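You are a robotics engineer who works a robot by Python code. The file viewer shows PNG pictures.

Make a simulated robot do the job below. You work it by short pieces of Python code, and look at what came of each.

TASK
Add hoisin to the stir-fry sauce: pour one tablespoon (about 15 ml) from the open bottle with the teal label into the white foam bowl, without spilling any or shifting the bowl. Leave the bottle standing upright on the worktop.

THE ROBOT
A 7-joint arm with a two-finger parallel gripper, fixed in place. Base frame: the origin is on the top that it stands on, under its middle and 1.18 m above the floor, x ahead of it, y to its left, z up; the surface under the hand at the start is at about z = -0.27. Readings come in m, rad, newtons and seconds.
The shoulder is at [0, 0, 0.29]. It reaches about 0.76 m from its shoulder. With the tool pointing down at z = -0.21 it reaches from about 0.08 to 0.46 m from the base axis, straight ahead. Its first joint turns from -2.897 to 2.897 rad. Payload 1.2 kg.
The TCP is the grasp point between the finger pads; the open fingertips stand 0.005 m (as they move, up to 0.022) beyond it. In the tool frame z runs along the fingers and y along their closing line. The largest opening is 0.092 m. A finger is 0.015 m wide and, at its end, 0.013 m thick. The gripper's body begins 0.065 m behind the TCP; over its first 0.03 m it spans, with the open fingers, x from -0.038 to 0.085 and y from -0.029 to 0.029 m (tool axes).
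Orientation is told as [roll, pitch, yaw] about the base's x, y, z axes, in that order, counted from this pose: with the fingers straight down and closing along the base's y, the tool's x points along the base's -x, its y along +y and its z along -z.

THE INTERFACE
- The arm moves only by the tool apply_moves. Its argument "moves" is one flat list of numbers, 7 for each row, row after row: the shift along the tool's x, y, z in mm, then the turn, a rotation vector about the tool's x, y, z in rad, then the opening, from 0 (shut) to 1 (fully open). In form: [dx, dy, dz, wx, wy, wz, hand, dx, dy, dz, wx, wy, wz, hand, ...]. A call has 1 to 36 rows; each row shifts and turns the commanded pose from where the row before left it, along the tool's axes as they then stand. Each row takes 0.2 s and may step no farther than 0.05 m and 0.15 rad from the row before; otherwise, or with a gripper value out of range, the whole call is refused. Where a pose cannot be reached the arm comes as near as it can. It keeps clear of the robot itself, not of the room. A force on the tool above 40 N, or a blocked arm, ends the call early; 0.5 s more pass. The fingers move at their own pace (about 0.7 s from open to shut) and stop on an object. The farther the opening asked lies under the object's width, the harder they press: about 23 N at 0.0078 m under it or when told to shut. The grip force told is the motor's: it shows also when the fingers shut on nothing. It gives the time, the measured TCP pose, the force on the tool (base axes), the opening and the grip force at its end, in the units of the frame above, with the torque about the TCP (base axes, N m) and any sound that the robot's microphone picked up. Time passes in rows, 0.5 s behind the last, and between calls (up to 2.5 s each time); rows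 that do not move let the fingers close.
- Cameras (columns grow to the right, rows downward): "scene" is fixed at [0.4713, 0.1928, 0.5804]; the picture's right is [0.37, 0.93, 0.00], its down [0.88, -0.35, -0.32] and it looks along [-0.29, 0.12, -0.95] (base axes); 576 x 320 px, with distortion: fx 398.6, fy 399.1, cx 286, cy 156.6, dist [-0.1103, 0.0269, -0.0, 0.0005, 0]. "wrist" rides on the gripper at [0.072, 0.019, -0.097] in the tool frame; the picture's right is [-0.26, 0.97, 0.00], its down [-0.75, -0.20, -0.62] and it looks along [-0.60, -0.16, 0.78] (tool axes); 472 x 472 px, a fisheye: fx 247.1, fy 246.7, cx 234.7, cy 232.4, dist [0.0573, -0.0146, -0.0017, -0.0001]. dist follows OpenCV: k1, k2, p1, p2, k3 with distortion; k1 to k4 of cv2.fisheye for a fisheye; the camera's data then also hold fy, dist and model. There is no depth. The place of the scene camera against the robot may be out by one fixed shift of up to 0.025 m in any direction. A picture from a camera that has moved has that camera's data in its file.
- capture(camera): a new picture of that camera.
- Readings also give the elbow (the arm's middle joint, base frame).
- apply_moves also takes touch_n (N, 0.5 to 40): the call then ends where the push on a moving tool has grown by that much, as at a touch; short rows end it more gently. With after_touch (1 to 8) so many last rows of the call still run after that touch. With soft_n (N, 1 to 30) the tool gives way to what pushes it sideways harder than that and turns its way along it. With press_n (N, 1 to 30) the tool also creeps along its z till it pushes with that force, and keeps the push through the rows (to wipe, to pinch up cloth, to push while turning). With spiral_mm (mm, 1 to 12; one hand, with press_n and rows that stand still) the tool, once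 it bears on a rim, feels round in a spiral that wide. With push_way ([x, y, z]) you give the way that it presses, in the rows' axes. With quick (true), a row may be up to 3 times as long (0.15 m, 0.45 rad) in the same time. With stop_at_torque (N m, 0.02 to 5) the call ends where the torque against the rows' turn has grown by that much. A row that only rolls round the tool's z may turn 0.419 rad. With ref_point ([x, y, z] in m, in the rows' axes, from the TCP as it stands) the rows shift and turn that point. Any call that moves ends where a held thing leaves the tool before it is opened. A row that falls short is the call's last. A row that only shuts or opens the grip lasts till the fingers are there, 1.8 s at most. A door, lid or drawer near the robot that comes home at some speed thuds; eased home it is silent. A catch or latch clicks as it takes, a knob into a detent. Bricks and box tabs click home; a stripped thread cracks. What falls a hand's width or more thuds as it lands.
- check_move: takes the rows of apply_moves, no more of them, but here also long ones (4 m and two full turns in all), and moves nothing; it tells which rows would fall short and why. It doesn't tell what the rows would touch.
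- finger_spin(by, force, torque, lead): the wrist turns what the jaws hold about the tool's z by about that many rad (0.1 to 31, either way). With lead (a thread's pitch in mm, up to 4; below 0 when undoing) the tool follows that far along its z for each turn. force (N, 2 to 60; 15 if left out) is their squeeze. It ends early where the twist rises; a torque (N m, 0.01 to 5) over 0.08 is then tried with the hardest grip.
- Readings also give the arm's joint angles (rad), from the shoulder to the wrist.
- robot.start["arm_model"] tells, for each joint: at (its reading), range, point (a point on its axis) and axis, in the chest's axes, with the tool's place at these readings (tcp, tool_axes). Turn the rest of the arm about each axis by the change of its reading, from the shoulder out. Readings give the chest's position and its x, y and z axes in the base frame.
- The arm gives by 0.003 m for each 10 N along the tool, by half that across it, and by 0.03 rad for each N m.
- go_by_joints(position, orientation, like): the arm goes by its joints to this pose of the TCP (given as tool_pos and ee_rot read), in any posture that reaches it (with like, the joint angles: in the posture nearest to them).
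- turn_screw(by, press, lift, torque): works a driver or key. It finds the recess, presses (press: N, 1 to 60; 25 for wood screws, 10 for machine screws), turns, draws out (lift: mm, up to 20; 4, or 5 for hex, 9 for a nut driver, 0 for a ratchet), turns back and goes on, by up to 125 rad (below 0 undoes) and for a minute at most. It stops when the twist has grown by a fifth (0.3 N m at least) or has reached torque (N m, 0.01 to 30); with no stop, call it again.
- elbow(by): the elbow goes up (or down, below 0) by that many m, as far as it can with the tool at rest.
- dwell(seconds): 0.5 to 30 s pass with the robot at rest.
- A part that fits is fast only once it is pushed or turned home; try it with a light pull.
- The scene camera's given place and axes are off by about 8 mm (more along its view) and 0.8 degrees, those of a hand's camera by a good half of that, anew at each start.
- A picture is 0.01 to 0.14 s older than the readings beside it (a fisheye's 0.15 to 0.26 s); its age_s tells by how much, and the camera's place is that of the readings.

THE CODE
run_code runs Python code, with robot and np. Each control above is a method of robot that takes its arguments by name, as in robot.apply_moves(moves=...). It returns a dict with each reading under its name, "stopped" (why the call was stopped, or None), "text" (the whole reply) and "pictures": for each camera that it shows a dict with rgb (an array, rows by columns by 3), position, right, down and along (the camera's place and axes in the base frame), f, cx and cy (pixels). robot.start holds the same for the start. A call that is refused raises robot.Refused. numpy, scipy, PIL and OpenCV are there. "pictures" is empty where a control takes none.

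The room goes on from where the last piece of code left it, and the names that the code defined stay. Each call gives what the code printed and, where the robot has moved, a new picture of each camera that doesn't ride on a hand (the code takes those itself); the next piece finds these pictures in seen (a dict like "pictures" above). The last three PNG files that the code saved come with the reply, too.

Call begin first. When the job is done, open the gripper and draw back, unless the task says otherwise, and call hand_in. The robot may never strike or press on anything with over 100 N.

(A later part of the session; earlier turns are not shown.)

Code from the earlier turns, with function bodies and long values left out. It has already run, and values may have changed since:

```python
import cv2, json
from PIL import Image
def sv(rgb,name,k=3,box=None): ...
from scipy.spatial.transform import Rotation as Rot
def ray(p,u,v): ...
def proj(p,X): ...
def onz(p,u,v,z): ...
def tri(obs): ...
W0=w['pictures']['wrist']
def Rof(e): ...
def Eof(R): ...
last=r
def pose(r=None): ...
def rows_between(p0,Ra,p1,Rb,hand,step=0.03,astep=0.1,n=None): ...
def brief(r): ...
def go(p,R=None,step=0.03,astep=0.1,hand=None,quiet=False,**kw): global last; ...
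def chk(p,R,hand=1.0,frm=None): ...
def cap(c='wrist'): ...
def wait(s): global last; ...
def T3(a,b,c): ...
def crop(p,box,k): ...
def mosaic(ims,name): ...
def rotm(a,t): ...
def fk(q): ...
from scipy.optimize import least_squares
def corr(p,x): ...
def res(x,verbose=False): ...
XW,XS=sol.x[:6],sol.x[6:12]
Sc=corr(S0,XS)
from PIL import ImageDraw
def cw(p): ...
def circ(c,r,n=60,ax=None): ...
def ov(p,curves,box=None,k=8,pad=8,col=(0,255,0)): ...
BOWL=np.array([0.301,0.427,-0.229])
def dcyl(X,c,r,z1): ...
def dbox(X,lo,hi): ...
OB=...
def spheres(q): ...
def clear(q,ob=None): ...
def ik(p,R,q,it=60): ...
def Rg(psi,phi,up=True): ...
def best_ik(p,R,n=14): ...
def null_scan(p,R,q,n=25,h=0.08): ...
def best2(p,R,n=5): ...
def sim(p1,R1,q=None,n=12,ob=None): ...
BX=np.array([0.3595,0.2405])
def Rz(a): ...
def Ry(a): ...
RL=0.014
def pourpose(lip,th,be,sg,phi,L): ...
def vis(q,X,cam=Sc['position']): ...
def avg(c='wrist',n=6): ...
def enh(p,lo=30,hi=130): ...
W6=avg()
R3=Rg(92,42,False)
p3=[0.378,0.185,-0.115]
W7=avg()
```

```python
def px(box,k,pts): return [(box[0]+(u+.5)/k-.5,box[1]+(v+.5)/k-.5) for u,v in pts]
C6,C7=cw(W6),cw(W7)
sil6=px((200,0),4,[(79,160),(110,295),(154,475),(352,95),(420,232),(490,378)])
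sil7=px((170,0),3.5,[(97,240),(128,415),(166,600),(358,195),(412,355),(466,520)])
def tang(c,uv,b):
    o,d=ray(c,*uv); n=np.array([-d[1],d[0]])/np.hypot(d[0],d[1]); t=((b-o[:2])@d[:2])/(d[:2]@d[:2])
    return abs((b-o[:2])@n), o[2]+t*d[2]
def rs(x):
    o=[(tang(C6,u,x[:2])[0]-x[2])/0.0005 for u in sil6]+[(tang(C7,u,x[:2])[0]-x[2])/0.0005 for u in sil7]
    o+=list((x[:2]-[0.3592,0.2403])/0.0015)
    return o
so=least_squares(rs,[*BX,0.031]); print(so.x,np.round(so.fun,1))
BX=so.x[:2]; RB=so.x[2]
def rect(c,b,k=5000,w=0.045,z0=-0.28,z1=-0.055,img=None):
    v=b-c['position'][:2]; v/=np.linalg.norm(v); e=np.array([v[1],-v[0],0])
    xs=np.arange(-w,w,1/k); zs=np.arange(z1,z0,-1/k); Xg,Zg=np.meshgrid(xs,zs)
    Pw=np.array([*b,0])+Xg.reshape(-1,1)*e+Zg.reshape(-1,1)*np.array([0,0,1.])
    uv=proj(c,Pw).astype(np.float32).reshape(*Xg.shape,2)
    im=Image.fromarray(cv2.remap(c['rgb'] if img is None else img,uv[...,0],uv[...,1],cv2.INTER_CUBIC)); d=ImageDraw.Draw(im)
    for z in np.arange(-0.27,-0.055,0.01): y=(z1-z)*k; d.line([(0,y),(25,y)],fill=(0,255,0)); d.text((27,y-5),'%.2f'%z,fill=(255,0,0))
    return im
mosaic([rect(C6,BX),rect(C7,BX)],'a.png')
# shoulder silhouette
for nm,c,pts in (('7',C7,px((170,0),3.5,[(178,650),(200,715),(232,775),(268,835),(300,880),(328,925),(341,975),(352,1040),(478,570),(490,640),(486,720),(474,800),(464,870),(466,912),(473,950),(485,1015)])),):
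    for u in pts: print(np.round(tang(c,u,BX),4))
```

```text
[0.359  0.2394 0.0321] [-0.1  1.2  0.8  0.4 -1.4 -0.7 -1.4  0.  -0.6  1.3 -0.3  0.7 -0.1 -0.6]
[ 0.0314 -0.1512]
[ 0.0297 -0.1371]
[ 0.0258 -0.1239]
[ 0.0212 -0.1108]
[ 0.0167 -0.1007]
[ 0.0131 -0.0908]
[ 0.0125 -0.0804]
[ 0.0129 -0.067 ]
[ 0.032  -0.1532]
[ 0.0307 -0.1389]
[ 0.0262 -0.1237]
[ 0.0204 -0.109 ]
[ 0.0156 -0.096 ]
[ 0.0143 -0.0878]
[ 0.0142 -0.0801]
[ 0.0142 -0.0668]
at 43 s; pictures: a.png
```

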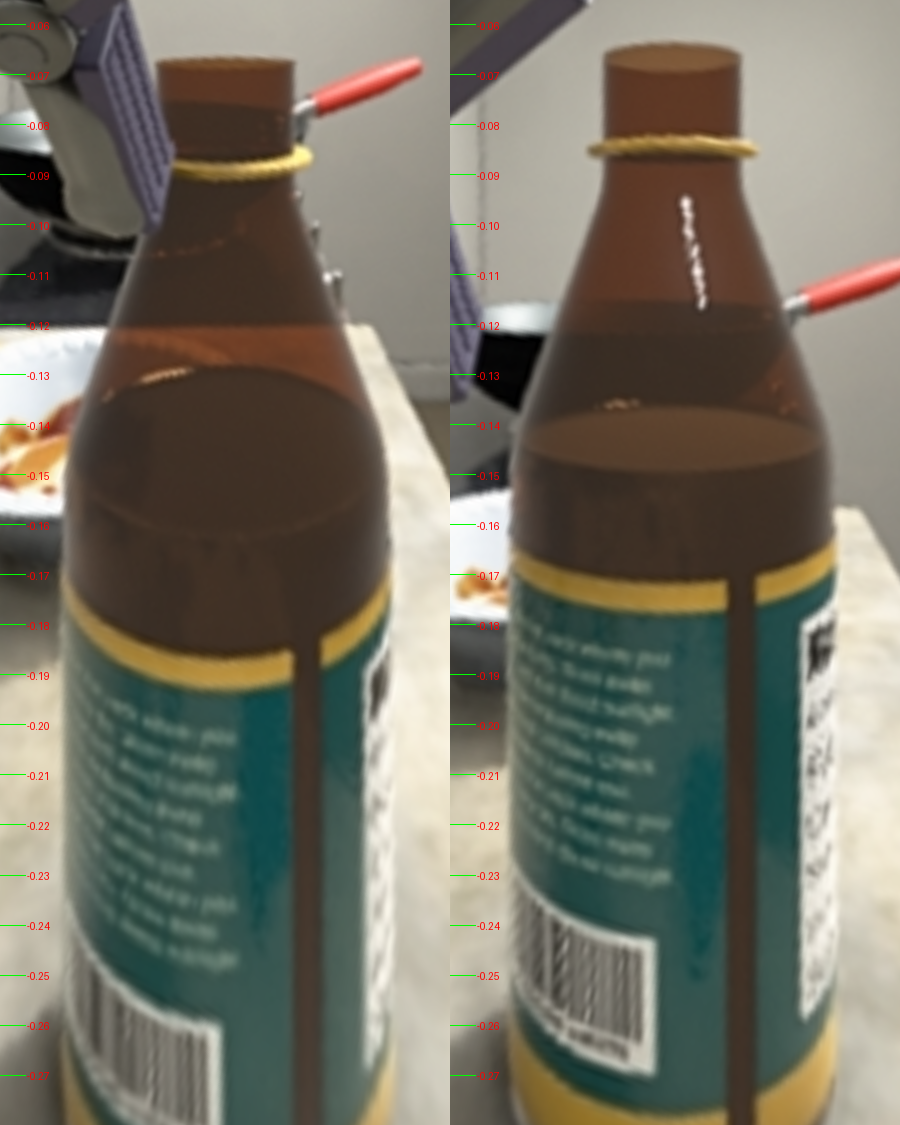

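```python
ZT=-0.067
PZ=np.array([-0.266,-0.152,-0.138,-0.124,-0.11,-0.098,-0.089,-0.067]); PR=np.array([0.031,0.031,0.0293,0.025,0.020,0.015,0.0127,0.0125])
zz=np.linspace(PZ[0],PZ[-1],800); rr=np.interp(zz,PZ,PR); dz=zz[1]-zz[0]
def Vlev(z): return np.sum(np.pi*rr[zz<z]**2)*dz*1e6
def Vtilt(th,head=0):
    t=np.radians(th); h=(zz-ZT)*np.cos(t); lim=-PR[-1]*np.sin(t)+head
    u=np.clip((lim-h)/np.sin(t)/rr,-1,1)
    return np.sum(rr**2*(np.arcsin(u)+u*np.sqrt(1-u*u)+np.pi/2))*dz*1e6
print('V0',Vlev(-0.142),'full',Vlev(0))
for th in range(56,90,2): print(th,[round(Vtilt(th,h),1) for h in (0,0.003,0.006)])
def bvis(X,cam,p,R,phi,L):
    a=R@Rg(0,phi,False).T[:,2]; zs=np.linspace(-0.26,-0.068,30); C=p+np.outer(zs-(ZT-L),a); r=np.interp(zs,PZ,PR)+0.001
    d=cam-X; D=np.linalg.norm(d); d/=D; v=C-X; t=np.clip(v@d,0,D)
    return round(float((np.linalg.norm(v-np.outer(t,d),axis=1)-r).min()),3)
def wcam(p,R):
    c=dict(W0); c['position']=p+R@np.array([0.072,0.019,-0.097]); p0,Ra=np.array(robot.start['tool_pos']),Rof(robot.start['ee_rot'])
    for k in ('right','down','along'): c[k]=R@Ra.T@np.array(W0[k])
    return c
for be in (115,130,145,160,-50,-35,-20):
  for sg in ((-65,-50,-35,-20) if be>0 else (20,35,50)):
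    lip=np.array([*(BOWL[:2]-0.008*Rz(be)[:2,0]),-0.155])
    p,R=pourpose(lip,74,be,sg,34,0.108); o=best2(p,R,4)
    if o:
        c=wcam(p,R); X1=lip-[0,0,0.03]; X2=lip-[0,0,0.11]
        print(be,sg,o[0],o[1].round(2),'scene',vis(o[1],X2),bvis(X2,Sc['position'],p,R,34,0.108),'wrist',(proj(c,[X1,X2])*2).round().tolist(),bvis(X1,c['position'],p,R,34,0.108),bvis(X2,c['position'],p,R,34,0.108))
```

```text
V0 373.3171127394282 full 467.481496572365
56 [np.float64(456.7), np.float64(460.4), np.float64(463.0)]
58 [np.float64(454.9), np.float64(459.3), np.float64(462.4)]
60 [np.float64(452.2), np.float64(457.7), np.float64(461.6)]
62 [np.float64(448.5), np.float64(455.3), np.float64(460.4)]
64 [np.float64(443.6), np.float64(451.8), np.float64(458.3)]
66 [np.float64(437.4), np.float64(447.0), np.float64(455.0)]
68 [np.float64(429.6), np.float64(440.7), np.float64(450.3)]
70 [np.float64(419.8), np.float64(432.7), np.float64(444.1)]
72 [np.float64(407.4), np.float64(422.5), np.float64(435.8)]
74 [np.float64(391.5), np.float64(409.2), np.float64(425.0)]
76 [np.float64(370.6), np.float64(391.7), np.float64(410.6)]
78 [np.float64(342.4), np.float64(367.8), np.float64(390.9)]
80 [np.float64(306.9), np.float64(335.3), np.float64(362.8)]
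82 [np.float64(268.0), np.float64(297.8), np.float64(327.4)]
84 [np.float64(227.5), np.float64(257.9), np.float64(288.6)]
86 [np.float64(186.6), np.float64(216.9), np.float64(248.0)]
88 [np.float64(146.4), np.float64(176.0), np.float64(206.8)]
115 -50 (-0.033, 'yelcap', 14) [-1.14  1.84 -0.04  0.93  0.76  0.04 -0.62] scene 0.021 -0.012 wrist [[640.0, 716.0], [746.0, 576.0]] 0.011 0.029
115 -35 (0.009, 'yelcap', 14) [-1.48  2.01 -1.15  0.99 -0.48  0.22  0.25] scene 0.007 -0.012 wrist [[614.0, 708.0], [683.0, 573.0]] 0.004 0.015
115 -20 (0.045, 'bowl', 25) [-0.93  1.75  0.13  0.81  0.61  0.38 -1.25] scene -0.004 -0.012 wrist [[585.0, 706.0], [621.0, 576.0]] -0.003 -0.0
130 -65 (-0.025, 'yelcap', 13) [-0.81  1.98  0.53  0.83  0.84 -0.77 -1.19] scene 0.02 -0.014 wrist [[662.0, 728.0], [810.0, 586.0]] 0.017 0.042
130 -50 (-0.006, 'yelcap', 14) [-1.33  1.89 -0.58  1.05  0.29 -0.   -0.32] scene 0.007 -0.014 wrist [[640.0, 716.0], [746.0, 576.0]] 0.011 0.029
130 -35 (0.028, 'yelcap', 14) [-0.53  1.95  1.03  0.87  0.84 -0.6  -2.08] scene -0.004 -0.014 wrist [[614.0, 708.0], [683.0, 573.0]] 0.004 0.015
130 -20 (0.045, 'bowl', 25) [-1.17  1.86 -0.82  0.78 -0.36  0.37 -0.53] scene -0.016 -0.014 wrist [[585.0, 706.0], [621.0, 576.0]] -0.003 -0.0
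145 -65 (0.013, 'yelbody', 14) [-0.71  1.92  0.38  0.92  0.43 -0.8  -1.5 ] scene 0.01 -0.005 wrist [[662.0, 728.0], [810.0, 586.0]] 0.017 0.042
145 -50 (0.024, 'bowl', 25) [-0.98  1.8  -0.13  0.99  0.36 -0.34 -1.09] scene -0.0 -0.005 wrist [[640.0, 716.0], [746.0, 576.0]] 0.011 0.029
145 -20 (0.045, 'bowl', 25) [-1.01  1.84 -0.5   0.66 -0.1   0.39 -1.13] scene -0.035 -0.005 wrist [[585.0, 706.0], [621.0, 576.0]] -0.003 -0.0
160 -65 (0.016, 'bowl', 23) [-0.87  1.93 -0.12  0.82  0.17 -0.64 -1.26] scene 0.007 0.006 wrist [[662.0, 728.0], [810.0, 586.0]] 0.017 0.042
160 -50 (0.024, 'bowl', 25) [-0.9   1.83 -0.19  0.87  0.08 -0.37 -1.38] scene -0.002 0.006 wrist [[640.0, 716.0], [746.0, 576.0]] 0.011 0.029
160 -35 (0.034, 'bowl', 25) [-0.59  1.88  0.66  0.71  0.38 -0.18 -2.43] scene -0.024 0.006 wrist [[614.0, 708.0], [683.0, 573.0]] 0.004 0.015
-50 35 (0.008, 'plate', 26) [-1.26  1.84 -0.46  0.73 -0.32 -0.12  2.21] scene 0.093 0.033 wrist [[480.0, 727.0], [400.0, 624.0]] -0.005 -0.003
-50 50 (-0.028, 'yelcap', 14) [-1.52  1.99 -0.87  0.87 -0.13 -0.5   2.67] scene 0.093 0.033 wrist [[455.0, 741.0], [342.0, 646.0]] 0.002 0.012
-35 20 (0.02, 'plate', 26) [-1.14  1.94 -0.72  0.37 -0.75  0.11  2.39] scene 0.078 0.033 wrist [[507.0, 717.0], [459.0, 605.0]] -0.012 -0.019
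-35 35 (0.001, 'yelcap', 14) [-0.92  1.76  0.24  0.92 -0.19 -0.01  1.2 ] scene 0.084 0.033 wrist [[480.0, 727.0], [400.0, 624.0]] -0.005 -0.003
-35 50 (-0.038, 'yelcap', 14) [-1.02  1.79 -0.03  0.98 -0.41 -0.39  1.25] scene 0.084 0.033 wrist [[455.0, 741.0], [342.0, 646.0]] 0.002 0.012
-20 20 (0.02, 'plate', 26) [-0.7   1.97  1.2   0.69  0.65  0.25  0.15] scene 0.068 0.032 wrist [[507.0, 717.0], [459.0, 605.0]] -0.012 -0.019
-20 35 (-0.002, 'yelcap', 16) [-0.59  1.88  0.81  1.01  0.13  0.13  0.35] scene 0.067 0.032 wrist [[480.0, 727.0], [400.0, 624.0]] -0.005 -0.003
-20 50 (-0.017, 'yelcap', 16) [-1.25  1.89 -0.68  0.95 -0.79 -0.66  1.55] scene 0.073 0.032 wrist [[455.0, 741.0], [342.0, 646.0]] 0.002 0.012
at 43 s; pictures: none, as the robot has not moved
```

```python
PHI=34; PSI=90; ZG=-0.178
Ra_=Rg(PSI,37,False); pa=[0.362,0.212,-0.135]
RG=Rg(PSI,PHI,False); PG=np.array([*BX,ZG])
a=sim(pa,Ra_); print(a, chk(pa,Ra_)); print(sim(PG,RG,a[2]))
go(pa,Ra_,step=0.005,astep=0.03,touch_n=4); wait(0.6); brief(last)
print(chk(PG,RG))
W8=cap(); cs=[circ([*BX,z],r) for z,r in ((-0.268,.032),(-0.16,.032),(-0.142,0.030),(-0.067,0.0135))]
ov(cw(W8),cs,box=(0,0,472,472),k=2).save('w.png')
```

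```text
(True, (0.019, 'bluebody', 23), array([-0.23,  1.75, -0.33,  1.15, -1.19, -0.15, -1.17])) every row is in reach
(True, (0.021, 'bluebody', 23), array([-0.2 ,  1.97, -0.25,  0.81, -1.12, -0.1 , -1.07]))
t 45.2 pos [0.3636, 0.2097, -0.1337] rot [0.0, -0.927, 1.575] F [-0.1, 0.1, -0.6] None T [0.02, 0.02, -0.01] op 0.092 0.1 q [-0.22, 1.747, -0.325, 1.145, -1.189, -0.133, -1.175] elb [0.2765, 0.0502, 0.2109] STOP None
t 45.8 pos [0.3637, 0.2096, -0.1336] rot [0.0, -0.927, 1.575] F [0.0, -0.7, -0.1] [-0.33, 0.25, -0.05] T [0.02, 0.02, -0.01] op 0.092 0.0 q [-0.22, 1.745, -0.325, 1.145, -1.189, -0.131, -1.175] elb [0.2786, 0.0501, 0.2128] STOP None
every row is in reach
at 46 s; pictures: scene, w.png
```

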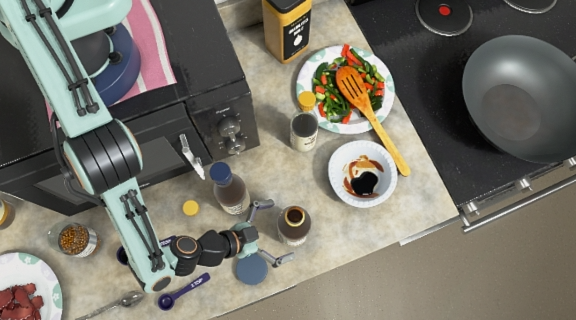

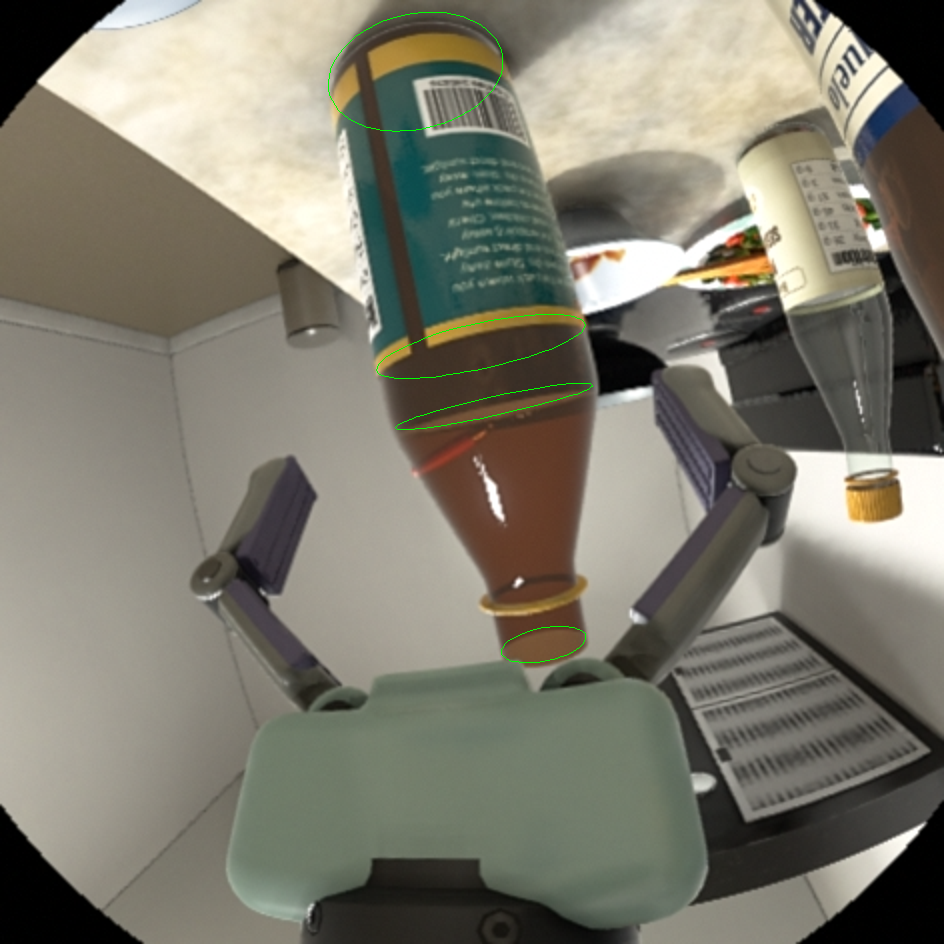

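```python
go(PG,RG,step=0.005,astep=0.03,touch_n=4); wait(1.0); brief(last)
W9=avg(n=3); ov(cw(W9),cs,box=(0,0,472,472),k=2).save('w.png')
sv(cap('scene')['rgb'],'s.png',5,(180,140,360,310))
```

```text
t 48.4 pos [0.3608, 0.2414, -0.1771] rot [-0.001, -0.983, 1.57] F [-0.3, -0.6, -0.1] None T [0.03, 0.01, -0.01] op 0.092 0.1 q [-0.194, 1.967, -0.223, 0.805, -1.117, -0.084, -1.079] elb [0.2531, 0.0427, 0.1504] STOP None
t 49.4 pos [0.3609, 0.2413, -0.1769] rot [-0.003, -0.983, 1.57] F [-0.6, -0.3, 0.1] [0.22, -0.08, 0.21] T [0.0, -0.03, -0.04] op 0.092 0.2 q [-0.194, 1.967, -0.223, 0.806, -1.117, -0.086, -1.079] elb [0.2531, 0.0427, 0.1504] STOP None
at 49 s; pictures: scene, w.png, s.png
```

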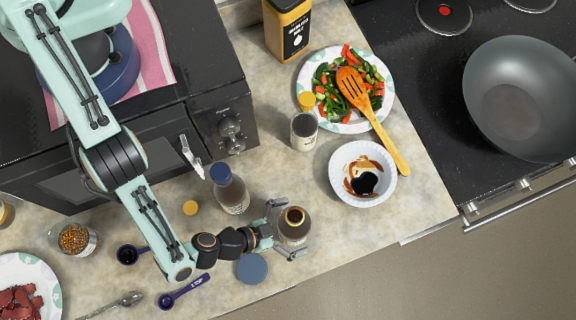

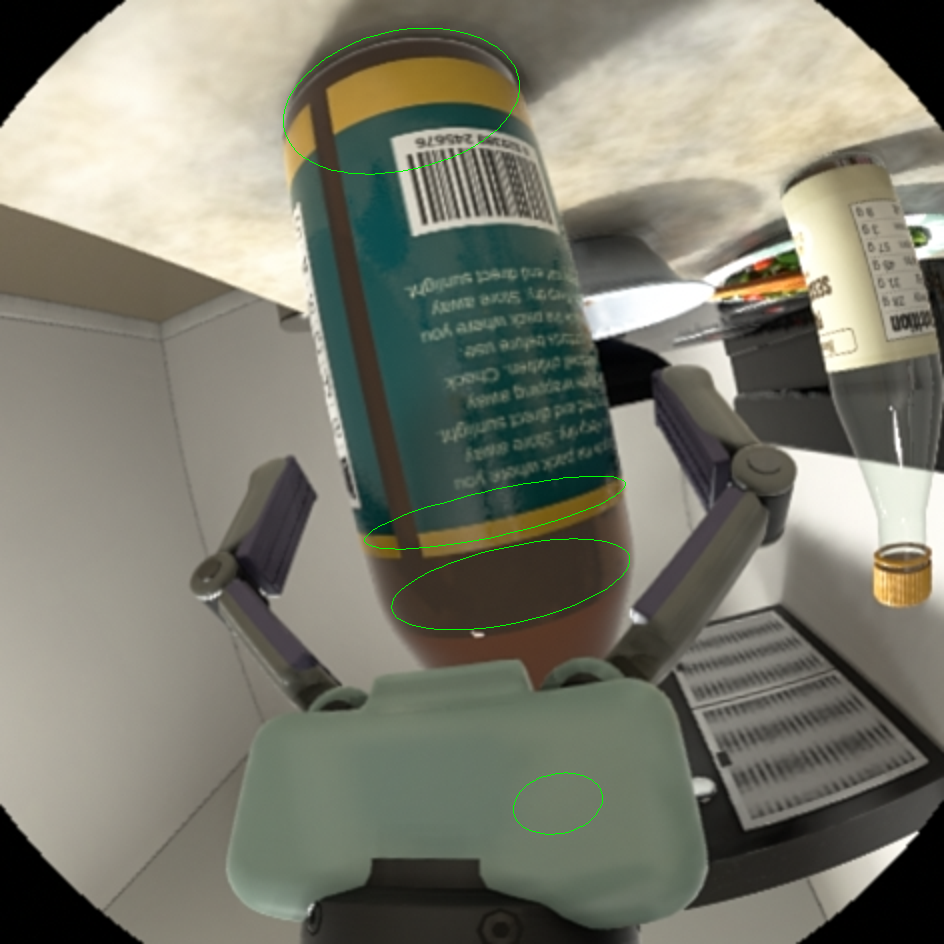

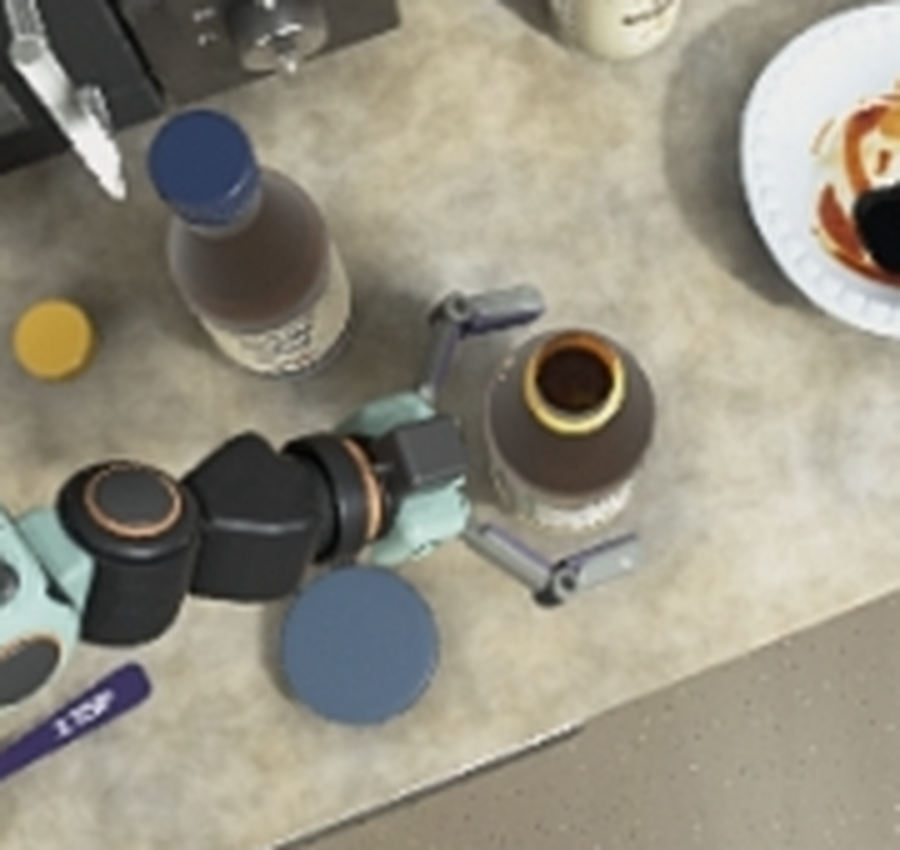

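```python
go([0.3593,0.2405,-0.178],RG,step=0.002); wait(30); brief(last); F_empty=np.array(last['mean force'])
def still(h,n=3): 
    global last
    last=robot.apply_moves(moves=[0,0,0,0,0,0,h]*n); brief(last); return last
still(0.8); still(0.72); still(0.66,4)
sv(cap()['rgb'],'w.png',2)
```

```text
t 50.2 pos [0.3585, 0.2403, -0.1775] rot [0.003, -0.975, 1.566] F [-0.4, 0.6, 1.0] None T [-0.01, 0.03, 0.0] op 0.092 0.0 q [-0.197, 1.965, -0.227, 0.817, -1.112, -0.089, -1.082] elb [0.2501, 0.0422, 0.1516] STOP None
t 80.2 pos [0.3586, 0.2405, -0.1773] rot [0.005, -0.975, 1.566] F [-0.2, 1.1, 0.0] [-0.04, 0.01, -0.04] T [0.01, -0.04, 0.02] op 0.092 0.0 q [-0.197, 1.963, -0.227, 0.817, -1.112, -0.089, -1.08] elb [0.2501, 0.0422, 0.1516] STOP None
t 81.4 pos [0.3586, 0.2407, -0.1773] rot [0.004, -0.977, 1.566] F [-0.9, 0.4, 0.5] [-0.09, -0.1, 0.16] T [0.0, 0.0, 0.01] op 0.0737 0.0 q [-0.197, 1.965, -0.227, 0.812, -1.114, -0.084, -1.08] elb [0.2501, 0.0422, 0.1516] STOP None
t 82.4 pos [0.3586, 0.2407, -0.1773] rot [0.006, -0.977, 1.566] F [0.3, 0.2, 0.0] [-0.08, -0.1, -0.07] T [-0.02, -0.03, -0.04] op 0.0662 0.1 q [-0.197, 1.965, -0.227, 0.812, -1.114, -0.084, -1.08] elb [0.2519, 0.0434, 0.1547] STOP None
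t 83.8 pos [0.3586, 0.2407, -0.1772] rot [0.004, -0.977, 1.566] F [0.0, 0.2, 0.5] [-0.1, 0.03, 0.4] T [0.03, 0.01, 0.03] op 0.0628 5.0 q [-0.197, 1.965, -0.227, 0.813, -1.114, -0.086, -1.08] elb [0.254, 0.0438, 0.1519] STOP None
at 84 s; pictures: scene, w.png
```

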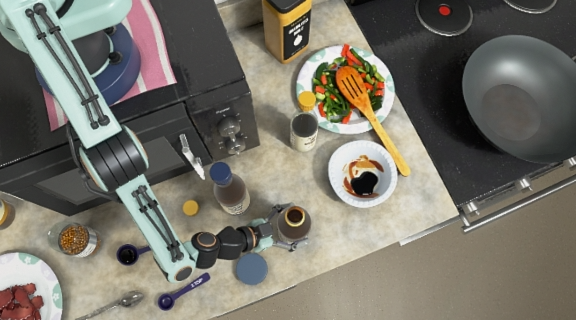

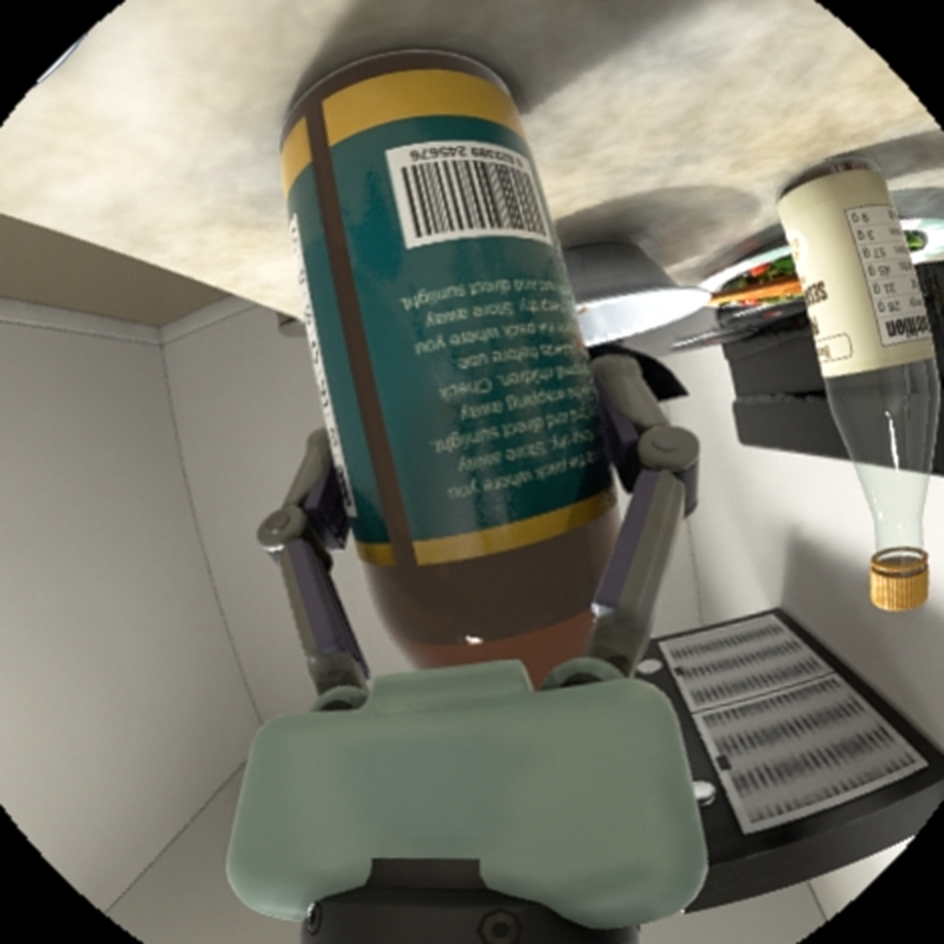

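```python
still(0.62,3); still(0.55,4); HAND=0.55
wait(1.0)
G0=avg(n=6); PG0,RG0=pose()   # reference while still standing on the worktop
go(PG0+[0.004,0.003,0.03],RG0,step=0.005); wait(2); brief(last)
G1=avg(n=6)
mosaic([crop(G0,(100,0,380,360),3),crop(G1,(100,0,380,360),3)],'a.png')
for i in range(4): wait(30); print(last['time_s'],last['mean force'],last['ft_torque'],last['opening'])
```

```text
t 84.8 pos [0.3586, 0.2406, -0.1772] rot [0.004, -0.977, 1.566] F [0.5, -0.5, 0.8] [-0.17, 0.04, 0.49] T [0.01, 0.02, 0.0] op 0.0628 13.6 q [-0.197, 1.965, -0.227, 0.813, -1.114, -0.086, -1.08] elb [0.254, 0.0438, 0.1519] STOP None
t 85.8 pos [0.3586, 0.2406, -0.1772] rot [0.004, -0.977, 1.566] F [0.3, 0.1, 0.4] [-0.01, 0.01, 0.41] T [0.0, -0.05, -0.01] op 0.0628 22.6 q [-0.197, 1.965, -0.227, 0.813, -1.114, -0.086, -1.08] elb [0.254, 0.0438, 0.1519] STOP None
t 88.6 pos [0.3613, 0.243, -0.1492] rot [0.004, -0.977, 1.566] F [0.5, 0.0, -4.8] None T [-0.02, 0.02, 0.0] op 0.0628 22.7 q [-0.25, 1.843, -0.281, 0.993, -1.161, -0.157, -1.101] elb [0.2637, 0.059, 0.1848] STOP None
t 90.6 pos [0.3612, 0.2429, -0.1496] rot [0.006, -0.977, 1.566] F [-0.1, -0.8, -5.8] [0.06, 0.05, -4.76] T [0.03, 0.0, -0.01] op 0.0628 23.0 q [-0.25, 1.843, -0.281, 0.991, -1.161, -0.157, -1.101] elb [0.2637, 0.059, 0.1848] STOP None
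120.6 [0.03, 0.0, -4.96] [-0.02, 0.04, 0.02] 0.0628
150.6 [-0.08, -0.02, -4.94] [0.02, -0.01, -0.03] 0.0628
180.6 [-0.02, -0.03, -4.91] [0.03, 0.02, 0.02] 0.0628
210.6 [0.03, 0.02, -4.88] [0.0, 0.02, 0.01] 0.0628
at 211 s; pictures: scene, a.png
```

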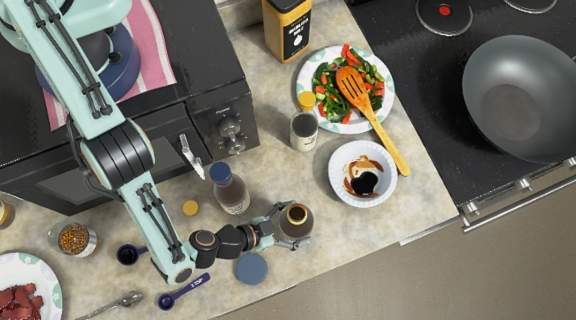

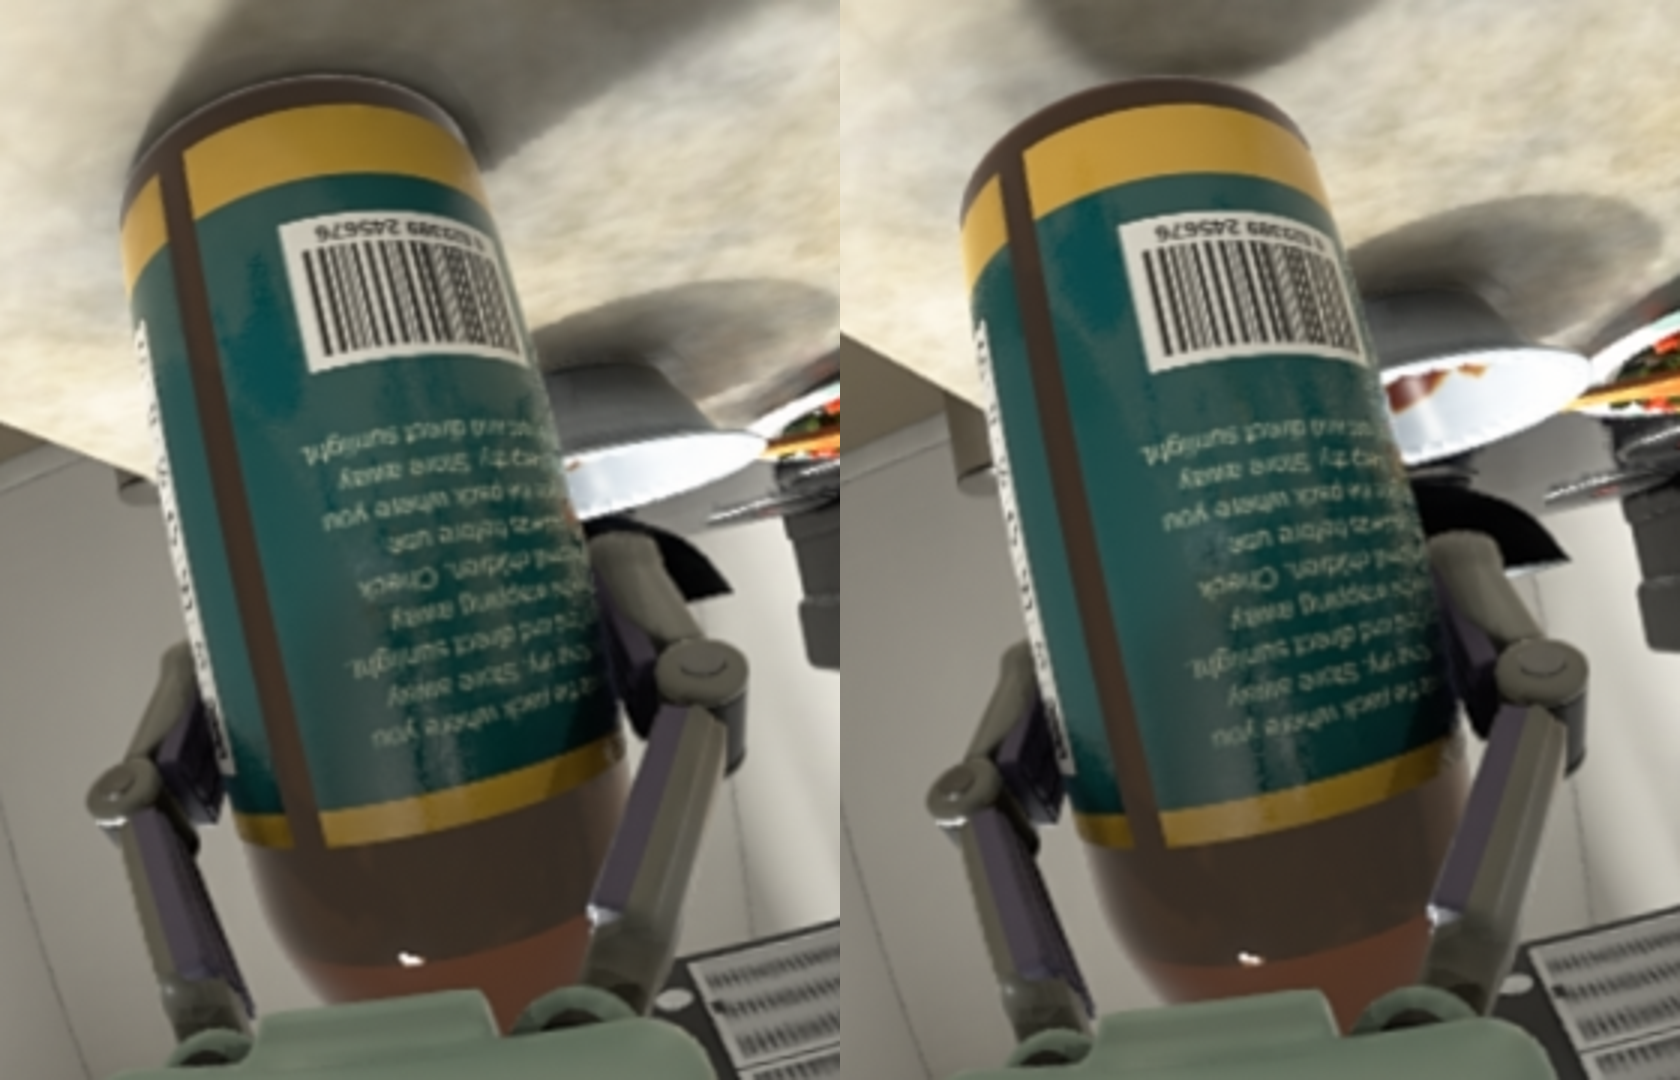

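```python
RREL=Rz(90).T@RG0           # tool in bottle frame (bottle frame: x = approach azimuth)
MREL=RG0.T@(np.array([*BX,ZT])-PG0)   # mouth centre in the tool frame
AREL=RG0.T@np.array([0,0,1.]); print(MREL,AREL)
def spheres(q):
    p,R,P,A=fk(q); S=[]
    for a,b,r,n in ((P[1],P[3],0.06,6),(P[3],P[4],0.05,7),(P[4],P[5],0.048,2),(P[5],P[6],0.042,3)):
        for t in np.linspace(0,1,n): S.append([*(a+(b-a)*t),r])
    for l,r in (([0,0,-0.11],0.035),([0,0.015,-0.08],0.028),([0,-0.015,-0.08],0.028),([0.075,0.019,-0.1],0.028),([0.04,0.01,-0.125],0.02),([0,0.04,-0.02],0.012),([0,-0.04,-0.02],0.012),([0,0.036,0.008],0.011),([0,-0.036,0.008],0.011)):
        S.append([*(p+R@np.array(l)),r])
    for z in np.linspace(-0.255,-0.072,10): S.append([*(p+R@(MREL+AREL*(z-ZT))),np.interp(z,PZ,PR)+0.002])
    return np.array(S)
OB['table']=lambda X:X[:,2]+0.262
def pp(lip,th,be,sg):
    Rb=Rz(be)@Ry(th); R=Rb@Rz(sg)@RREL
    return np.array(lip)-RL*Rb[:,0]-R@MREL, R
def state(r=None):
    p,R=pose(r); a=R@AREL; th=np.degrees(np.arccos(a[2])); be=np.degrees(np.arctan2(a[1],a[0]))
    return th,be,p+R@MREL+RL*(Rz(be)@Ry(th))[:,0]
def path(be,sg,zl=-0.16,off=0.006):
    lip=np.array([*(BOWL[:2]-off*Rz(be)[:2,0]),zl]); pf,Rf=pp(lip,76,be,sg)
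    W=[(np.array([0.375,0.275,-0.115]),pp(lip,0,be,sg)[1]),(np.array([0.385,0.33,-0.115]),pp(lip,25,be,sg)[1]),(pf+[-0.005,0,0.04],pp(lip,55,be,sg)[1])]
    W+=[pp(lip+[0,0,0.02],68,be,sg),pp(lip,76,be,sg),pp(lip,84,be,sg)]
    return lip,W
for be,sg in ((140,-40),(145,-48),(150,-50),(155,-55),(160,-55),(160,-62)):
    lip,Wp=path(be,sg); q=None; print(be,sg)
    for i,(p,R) in enumerate(Wp):
        ok,c,q=sim(p,R,q,n=6); print('   ',ok,c,q,p.round(3))
```

```text
[-0.0907 -0.0001 -0.0626] [-0.8288  0.0022 -0.5595]
140 -40
    True (0.008, 'table', 27) [-0.27  1.83 -0.27  0.76 -1.21  0.05 -0.96] [ 0.375  0.275 -0.115]
    True (0.037, 'table', 27) [-0.63  1.59 -0.36  1.14 -0.79 -0.17 -1.04] [ 0.385  0.33  -0.115]
    True (0.042, 'table', 27) [-0.98  1.57 -0.39  1.24 -0.18 -0.22 -0.93] [ 0.385  0.353 -0.134]
    True (0.031, 'bowl', 25) [-1.08  1.75 -0.39  1.04  0.09 -0.11 -0.87] [ 0.388  0.355 -0.169]
    True (0.028, 'bowl', 32) [-1.13  1.82 -0.41  0.96  0.22 -0.03 -0.86] [ 0.39   0.353 -0.174]
    True (0.019, 'yelcap', 14) [-1.21  1.82 -0.44  0.96  0.34  0.04 -0.86] [ 0.391  0.352 -0.159]
145 -48
    True (0.008, 'table', 27) [-0.29  1.79 -0.28  0.86 -1.19 -0.02 -0.99] [ 0.375  0.275 -0.115]
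    True (0.039, 'table', 27) [-0.63  1.58 -0.33  1.19 -0.76 -0.27 -1.08] [ 0.385  0.33  -0.115]
    True (0.046, 'table', 27) [-0.94  1.59 -0.31  1.24 -0.12 -0.36 -0.98] [ 0.391  0.361 -0.134]
    True (0.028, 'bowl', 25) [-1.03  1.77 -0.29  1.04  0.17 -0.29 -0.94] [ 0.394  0.363 -0.169]
    True (0.02, 'yelcap', 12) [-1.08  1.84 -0.3   0.95  0.32 -0.23 -0.94] [ 0.396  0.361 -0.174]
    True (0.006, 'yelcap', 12) [-1.14  1.84 -0.31  0.96  0.46 -0.19 -0.94] [ 0.397  0.36  -0.159]
150 -50
    True (0.008, 'table', 27) [-0.27  1.83 -0.27  0.76 -1.21  0.05 -0.96] [ 0.375  0.275 -0.115]
    True (0.037, 'table', 27) [-0.61  1.6  -0.34  1.15 -0.81 -0.25 -1.12] [ 0.385  0.33  -0.115]
    True (0.046, 'table', 27) [-0.91  1.62 -0.32  1.18 -0.18 -0.37 -1.05] [ 0.397  0.37  -0.134]
    True (0.027, 'bowl', 25) [-1.    1.78 -0.3   1.    0.12 -0.34 -1.02] [ 0.399  0.371 -0.169]
    True (0.026, 'yelcap', 12) [-1.04  1.85 -0.3   0.93  0.28 -0.31 -1.01] [ 0.402  0.37  -0.174]
    True (0.01, 'yelcap', 12) [-1.11  1.85 -0.3   0.95  0.43 -0.29 -1.01] [ 0.403  0.369 -0.159]
155 -55
    True (0.008, 'table', 27) [-0.27  1.83 -0.27  0.76 -1.21  0.05 -0.96] [ 0.375  0.275 -0.115]
    True (0.037, 'table', 27) [-0.6   1.62 -0.34  1.15 -0.83 -0.28 -1.16] [ 0.385  0.33  -0.115]
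    True (0.042, 'table', 27) [-0.88  1.65 -0.3   1.14 -0.2  -0.44 -1.11] [ 0.402  0.379 -0.134]
    True (0.026, 'bowl', 25) [-0.95  1.82 -0.26  0.96  0.09 -0.44 -1.09] [ 0.404  0.38  -0.169]
    True (0.023, 'bowl', 25) [-0.99  1.88 -0.25  0.88  0.26 -0.43 -1.1 ] [ 0.407  0.379 -0.174]
    True (0.012, 'yelcap', 12) [-1.04  1.88 -0.24  0.91  0.41 -0.45 -1.1 ] [ 0.407  0.378 -0.159]
160 -55
    True (0.008, 'table', 27) [-0.22  1.94 -0.23  0.49 -1.26  0.21 -0.88] [ 0.375  0.275 -0.115]
    True (0.036, 'table', 27) [-0.59  1.66 -0.4   1.05 -0.92 -0.23 -1.17] [ 0.385  0.33  -0.115]
    True (0.043, 'table', 27) [-0.87  1.68 -0.36  1.05 -0.31 -0.4  -1.15] [ 0.405  0.388 -0.134]
    True (0.026, 'bowl', 25) [-0.94  1.84 -0.33  0.9  -0.01 -0.43 -1.14] [ 0.407  0.389 -0.169]
    True (0.025, 'bowl', 25) [-0.97  1.9  -0.32  0.83  0.15 -0.44 -1.15] [ 0.41   0.388 -0.174]
    True (0.023, 'mw', 10) [-1.03  1.89 -0.3   0.88  0.31 -0.48 -1.15] [ 0.411  0.388 -0.159]
160 -62
    True (0.008, 'table', 27) [-0.28  1.81 -0.28  0.83 -1.19  0.   -0.98] [ 0.375  0.275 -0.115]
    True (0.034, 'table', 27) [-0.58  1.63 -0.31  1.17 -0.84 -0.34 -1.2 ] [ 0.385  0.33  -0.115]
    True (0.042, 'table', 27) [-0.83  1.69 -0.24  1.09 -0.22 -0.52 -1.19] [ 0.405  0.388 -0.134]
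    True (0.024, 'bowl', 25) [-0.88  1.87 -0.19  0.89  0.05 -0.56 -1.2 ] [ 0.408  0.389 -0.169]
    True (0.021, 'bowl', 25) [-0.91  1.94 -0.17  0.8   0.2  -0.58 -1.23] [ 0.41   0.388 -0.174]
    True (0.015, 'mw', 10) [-0.95  1.93 -0.15  0.84  0.35 -0.63 -1.24] [ 0.411  0.388 -0.158]
at 211 s; pictures: none, as the robot has not moved
```

```python
BE,SG=148,-46
PU=np.array([0.38,0.295,-0.115]); RU=Rz(94)@RREL
print(sim(PU,RU),chk(PU,RU,HAND))
go([0.367,0.255,-0.12],RG0,step=0.008); wait(0.6)
go(PU,RU,step=0.008,astep=0.03); wait(2); brief(last); print(state())
U0=avg(n=8); U0['pose']=pose()
sv(U0['rgb'],'w.png',2)
def weigh(n):
    v=[]
    for i in range(n): wait(30); v.append(last['mean force'][2])
    print('weigh t',last['time_s'],v,'mean %.3f +- %.3f'%(np.mean(v),0.026/np.sqrt(n))); return v
wU0=weigh(8)
```

```text
(True, (0.005, 'table', 27), array([-0.32,  1.79, -0.24,  0.88, -1.12, -0.06, -0.95])) every row is in reach
t 212.2 pos [0.3676, 0.2552, -0.1178] rot [0.006, -0.977, 1.566] F [0.1, -0.1, -5.2] None T [0.01, 0.0, 0.04] op 0.0628 22.9 q [-0.293, 1.728, -0.279, 1.122, -1.164, -0.169, -1.101] elb [0.2714, 0.0742, 0.2178] STOP None
t 214.4 pos [0.38, 0.2961, -0.1147] rot [0.006, -0.974, 1.63] F [0.8, 1.2, -4.7] None T [0.03, 0.01, -0.03] op 0.0628 22.0 q [-0.325, 1.78, -0.227, 0.885, -1.107, -0.052, -0.958] elb [0.2675, 0.0832, 0.2009] STOP None
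t 216.4 pos [0.3801, 0.2957, -0.1148] rot [0.004, -0.974, 1.629] F [0.7, 1.4, -4.7] [0.2, 0.09, -4.93] T [0.03, 0.0, 0.02] op 0.0628 22.5 q [-0.323, 1.78, -0.227, 0.885, -1.107, -0.052, -0.958] elb [0.2675, 0.0832, 0.2009] STOP None
(np.float64(0.17188733854975108), np.float64(93.33482482681141), array([ 0.3797,  0.3088, -0.0046]))
weigh t 456.4 [-4.95, -4.9, -4.91, -4.92, -4.93, -4.96, -4.95, -4.94] mean -4.933 +- 0.009
at 456 s; pictures: scene, w.png
```

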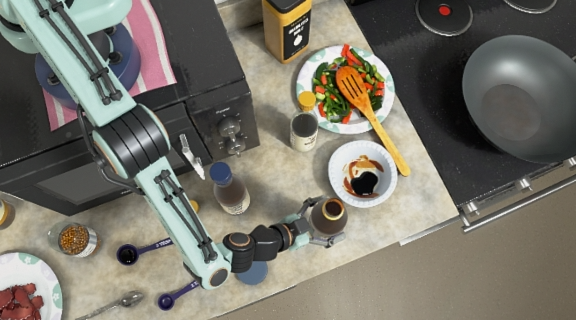

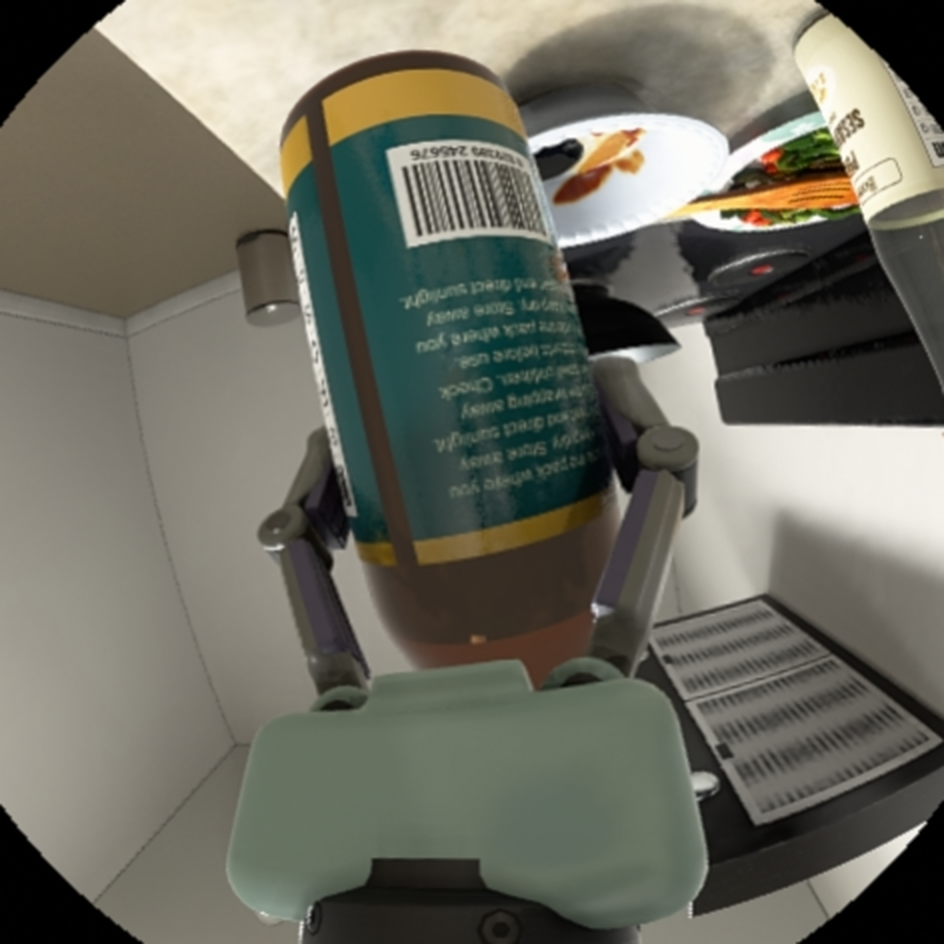

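```python
LIP,Wp=path(BE,SG,zl=-0.157); print(LIP)
for p,R in Wp[1:3]:
    print(sim(p,R),chk(p,R,HAND))
    go(p,R,step=0.008,astep=0.035); wait(1.0); print(clear(last['joint angles']),state())
A=avg(n=2); sv(A['rgb'],'w.png',2)
sv(cap('scene')['rgb'],'s.png',5,(250,90,430,270))
```

```text
[ 0.3061  0.4238 -0.157 ]
(True, (0.036, 'table', 27), array([-0.6 ,  1.61, -0.34,  1.12, -0.82, -0.18, -1.12])) every row is in reach
t 459.5 pos [0.3836, 0.3303, -0.1167] rot [-0.39, -0.63, 2.072] F [-0.6, -0.1, -5.4] None T [0.01, 0.07, -0.01] op 0.0626 21.8 q [-0.602, 1.609, -0.335, 1.115, -0.815, -0.185, -1.136] elb [0.2414, 0.1548, 0.251] STOP None
(0.043, 'table', 27) (np.float64(25.074482394101217), np.float64(149.16905998700037), array([ 0.3334,  0.3596, -0.0224]))
(True, (0.043, 'table', 27), array([-0.92,  1.59, -0.34,  1.19, -0.2 , -0.3 , -1.06])) every row is in reach
t 464.4 pos [0.3945, 0.3642, -0.1319] rot [-0.635, -0.162, 2.157] F [-0.1, -0.6, -4.6] None T [0.09, 0.07, -0.01] op 0.0626 22.4 q [-0.92, 1.585, -0.337, 1.203, -0.201, -0.3, -1.058] elb [0.182, 0.2209, 0.2576] STOP None
(0.055, 'table', 27) (np.float64(54.765934639565806), np.float64(147.69957148018466), array([ 0.3119,  0.4157, -0.0791]))
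at 466 s; pictures: scene, w.png, s.png
```

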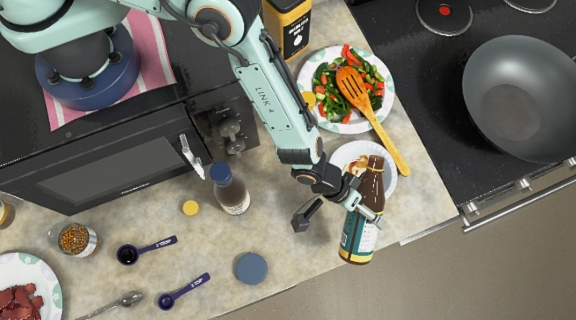

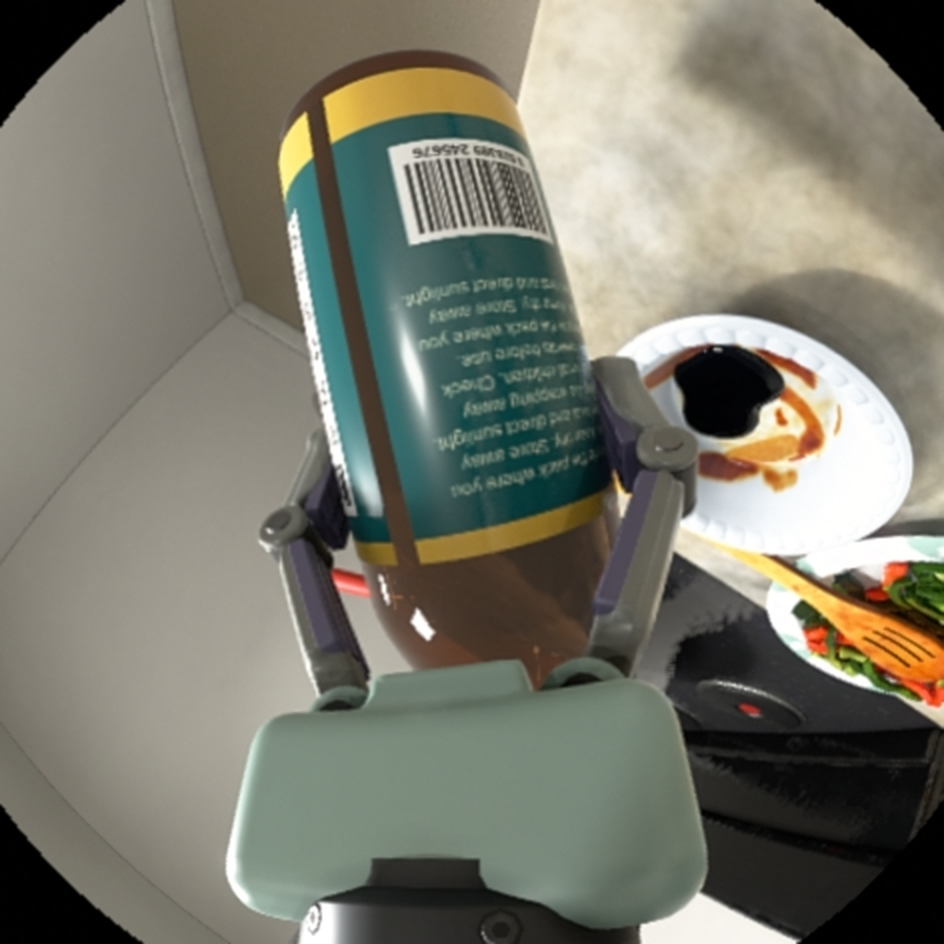

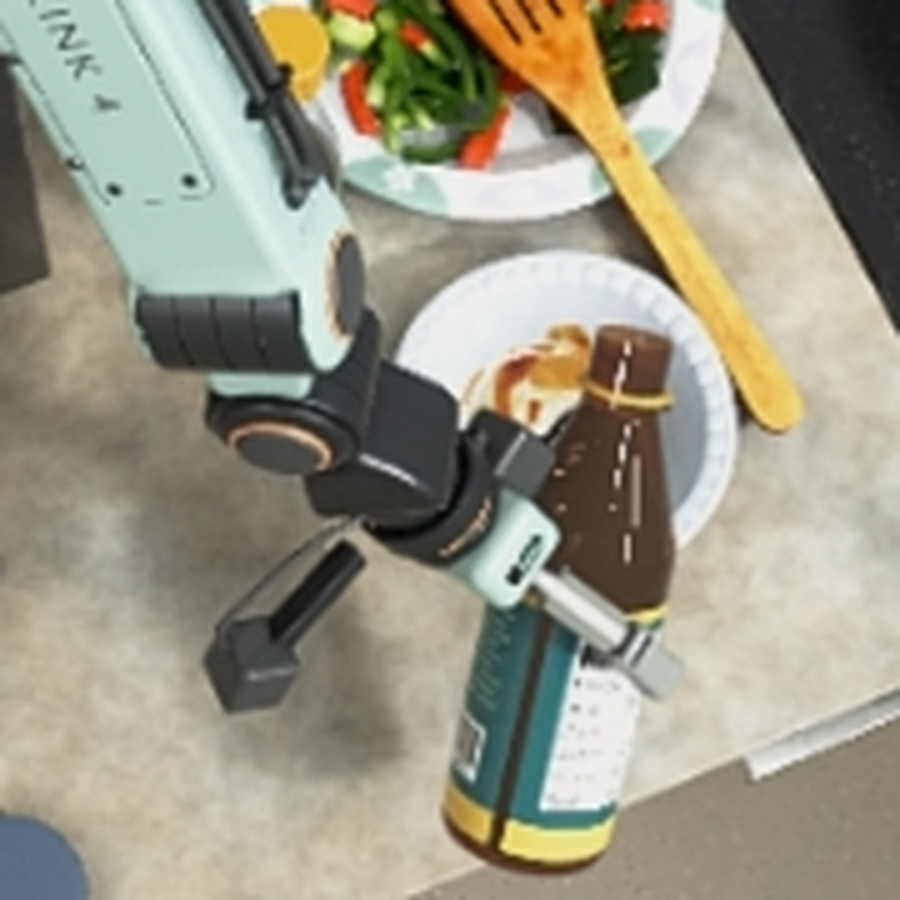

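```python
def tilt(th,dz=0,step=0.006,astep=0.025,quiet=True,**kw):
    p,R=pp(LIP+[0,0,dz],th,BE,SG); return go(p,R,step=step,astep=astep,quiet=quiet,**kw)
p,R=pp(LIP+[0,0,0.02],66,BE,SG); print(sim(p,R),chk(p,R,HAND))
tilt(66,0.02,touch_n=6); wait(1.5); brief(last); print(clear(last['joint angles']),state())
def show(Wp_=None,Sp_=None,name='a.png'):
    Wp_=Wp_ or avg(n=2); Sp_=Sp_ or avg('scene',2)
    th,be,lp=state(); p,R=pose()
    cs=[circ(BOWL,0.076),np.array([lp,[lp[0],lp[1],-0.265]]),circ(p+R@MREL,0.0135,ax=R@AREL)]
    mosaic([ov(cw(Wp_),cs,box=(272,160,472,380),k=4),ov(corr(Sp_,XS),cs,box=(305,120,415,230),k=8)],name)
show()
ov(cw(A),[circ(BOWL,0.076)],box=(272,130,472,300),k=4).save('b.png')
```

```text
(True, (0.027, 'bowl', 25), array([-1.  ,  1.76, -0.32,  1.01,  0.06, -0.27, -1.01])) every row is in reach
t 473.1 pos [0.3963, 0.3691, -0.1668] rot [-0.718, 0.017, 2.168] F [0.9, 0.2, -4.9] [-0.12, 0.12, -4.95] T [0.07, 0.06, 0.01] op 0.0626 22.1 q [-0.995, 1.758, -0.323, 1.012, 0.054, -0.262, -1.018] elb [0.1614, 0.2282, 0.2066] STOP None
(0.028, 'bowl', 25) (np.float64(66.06153413021816), np.float64(148.08172707859572), array([ 0.3061,  0.4246, -0.1339]))
at 474 s; pictures: scene, a.png, b.png
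```

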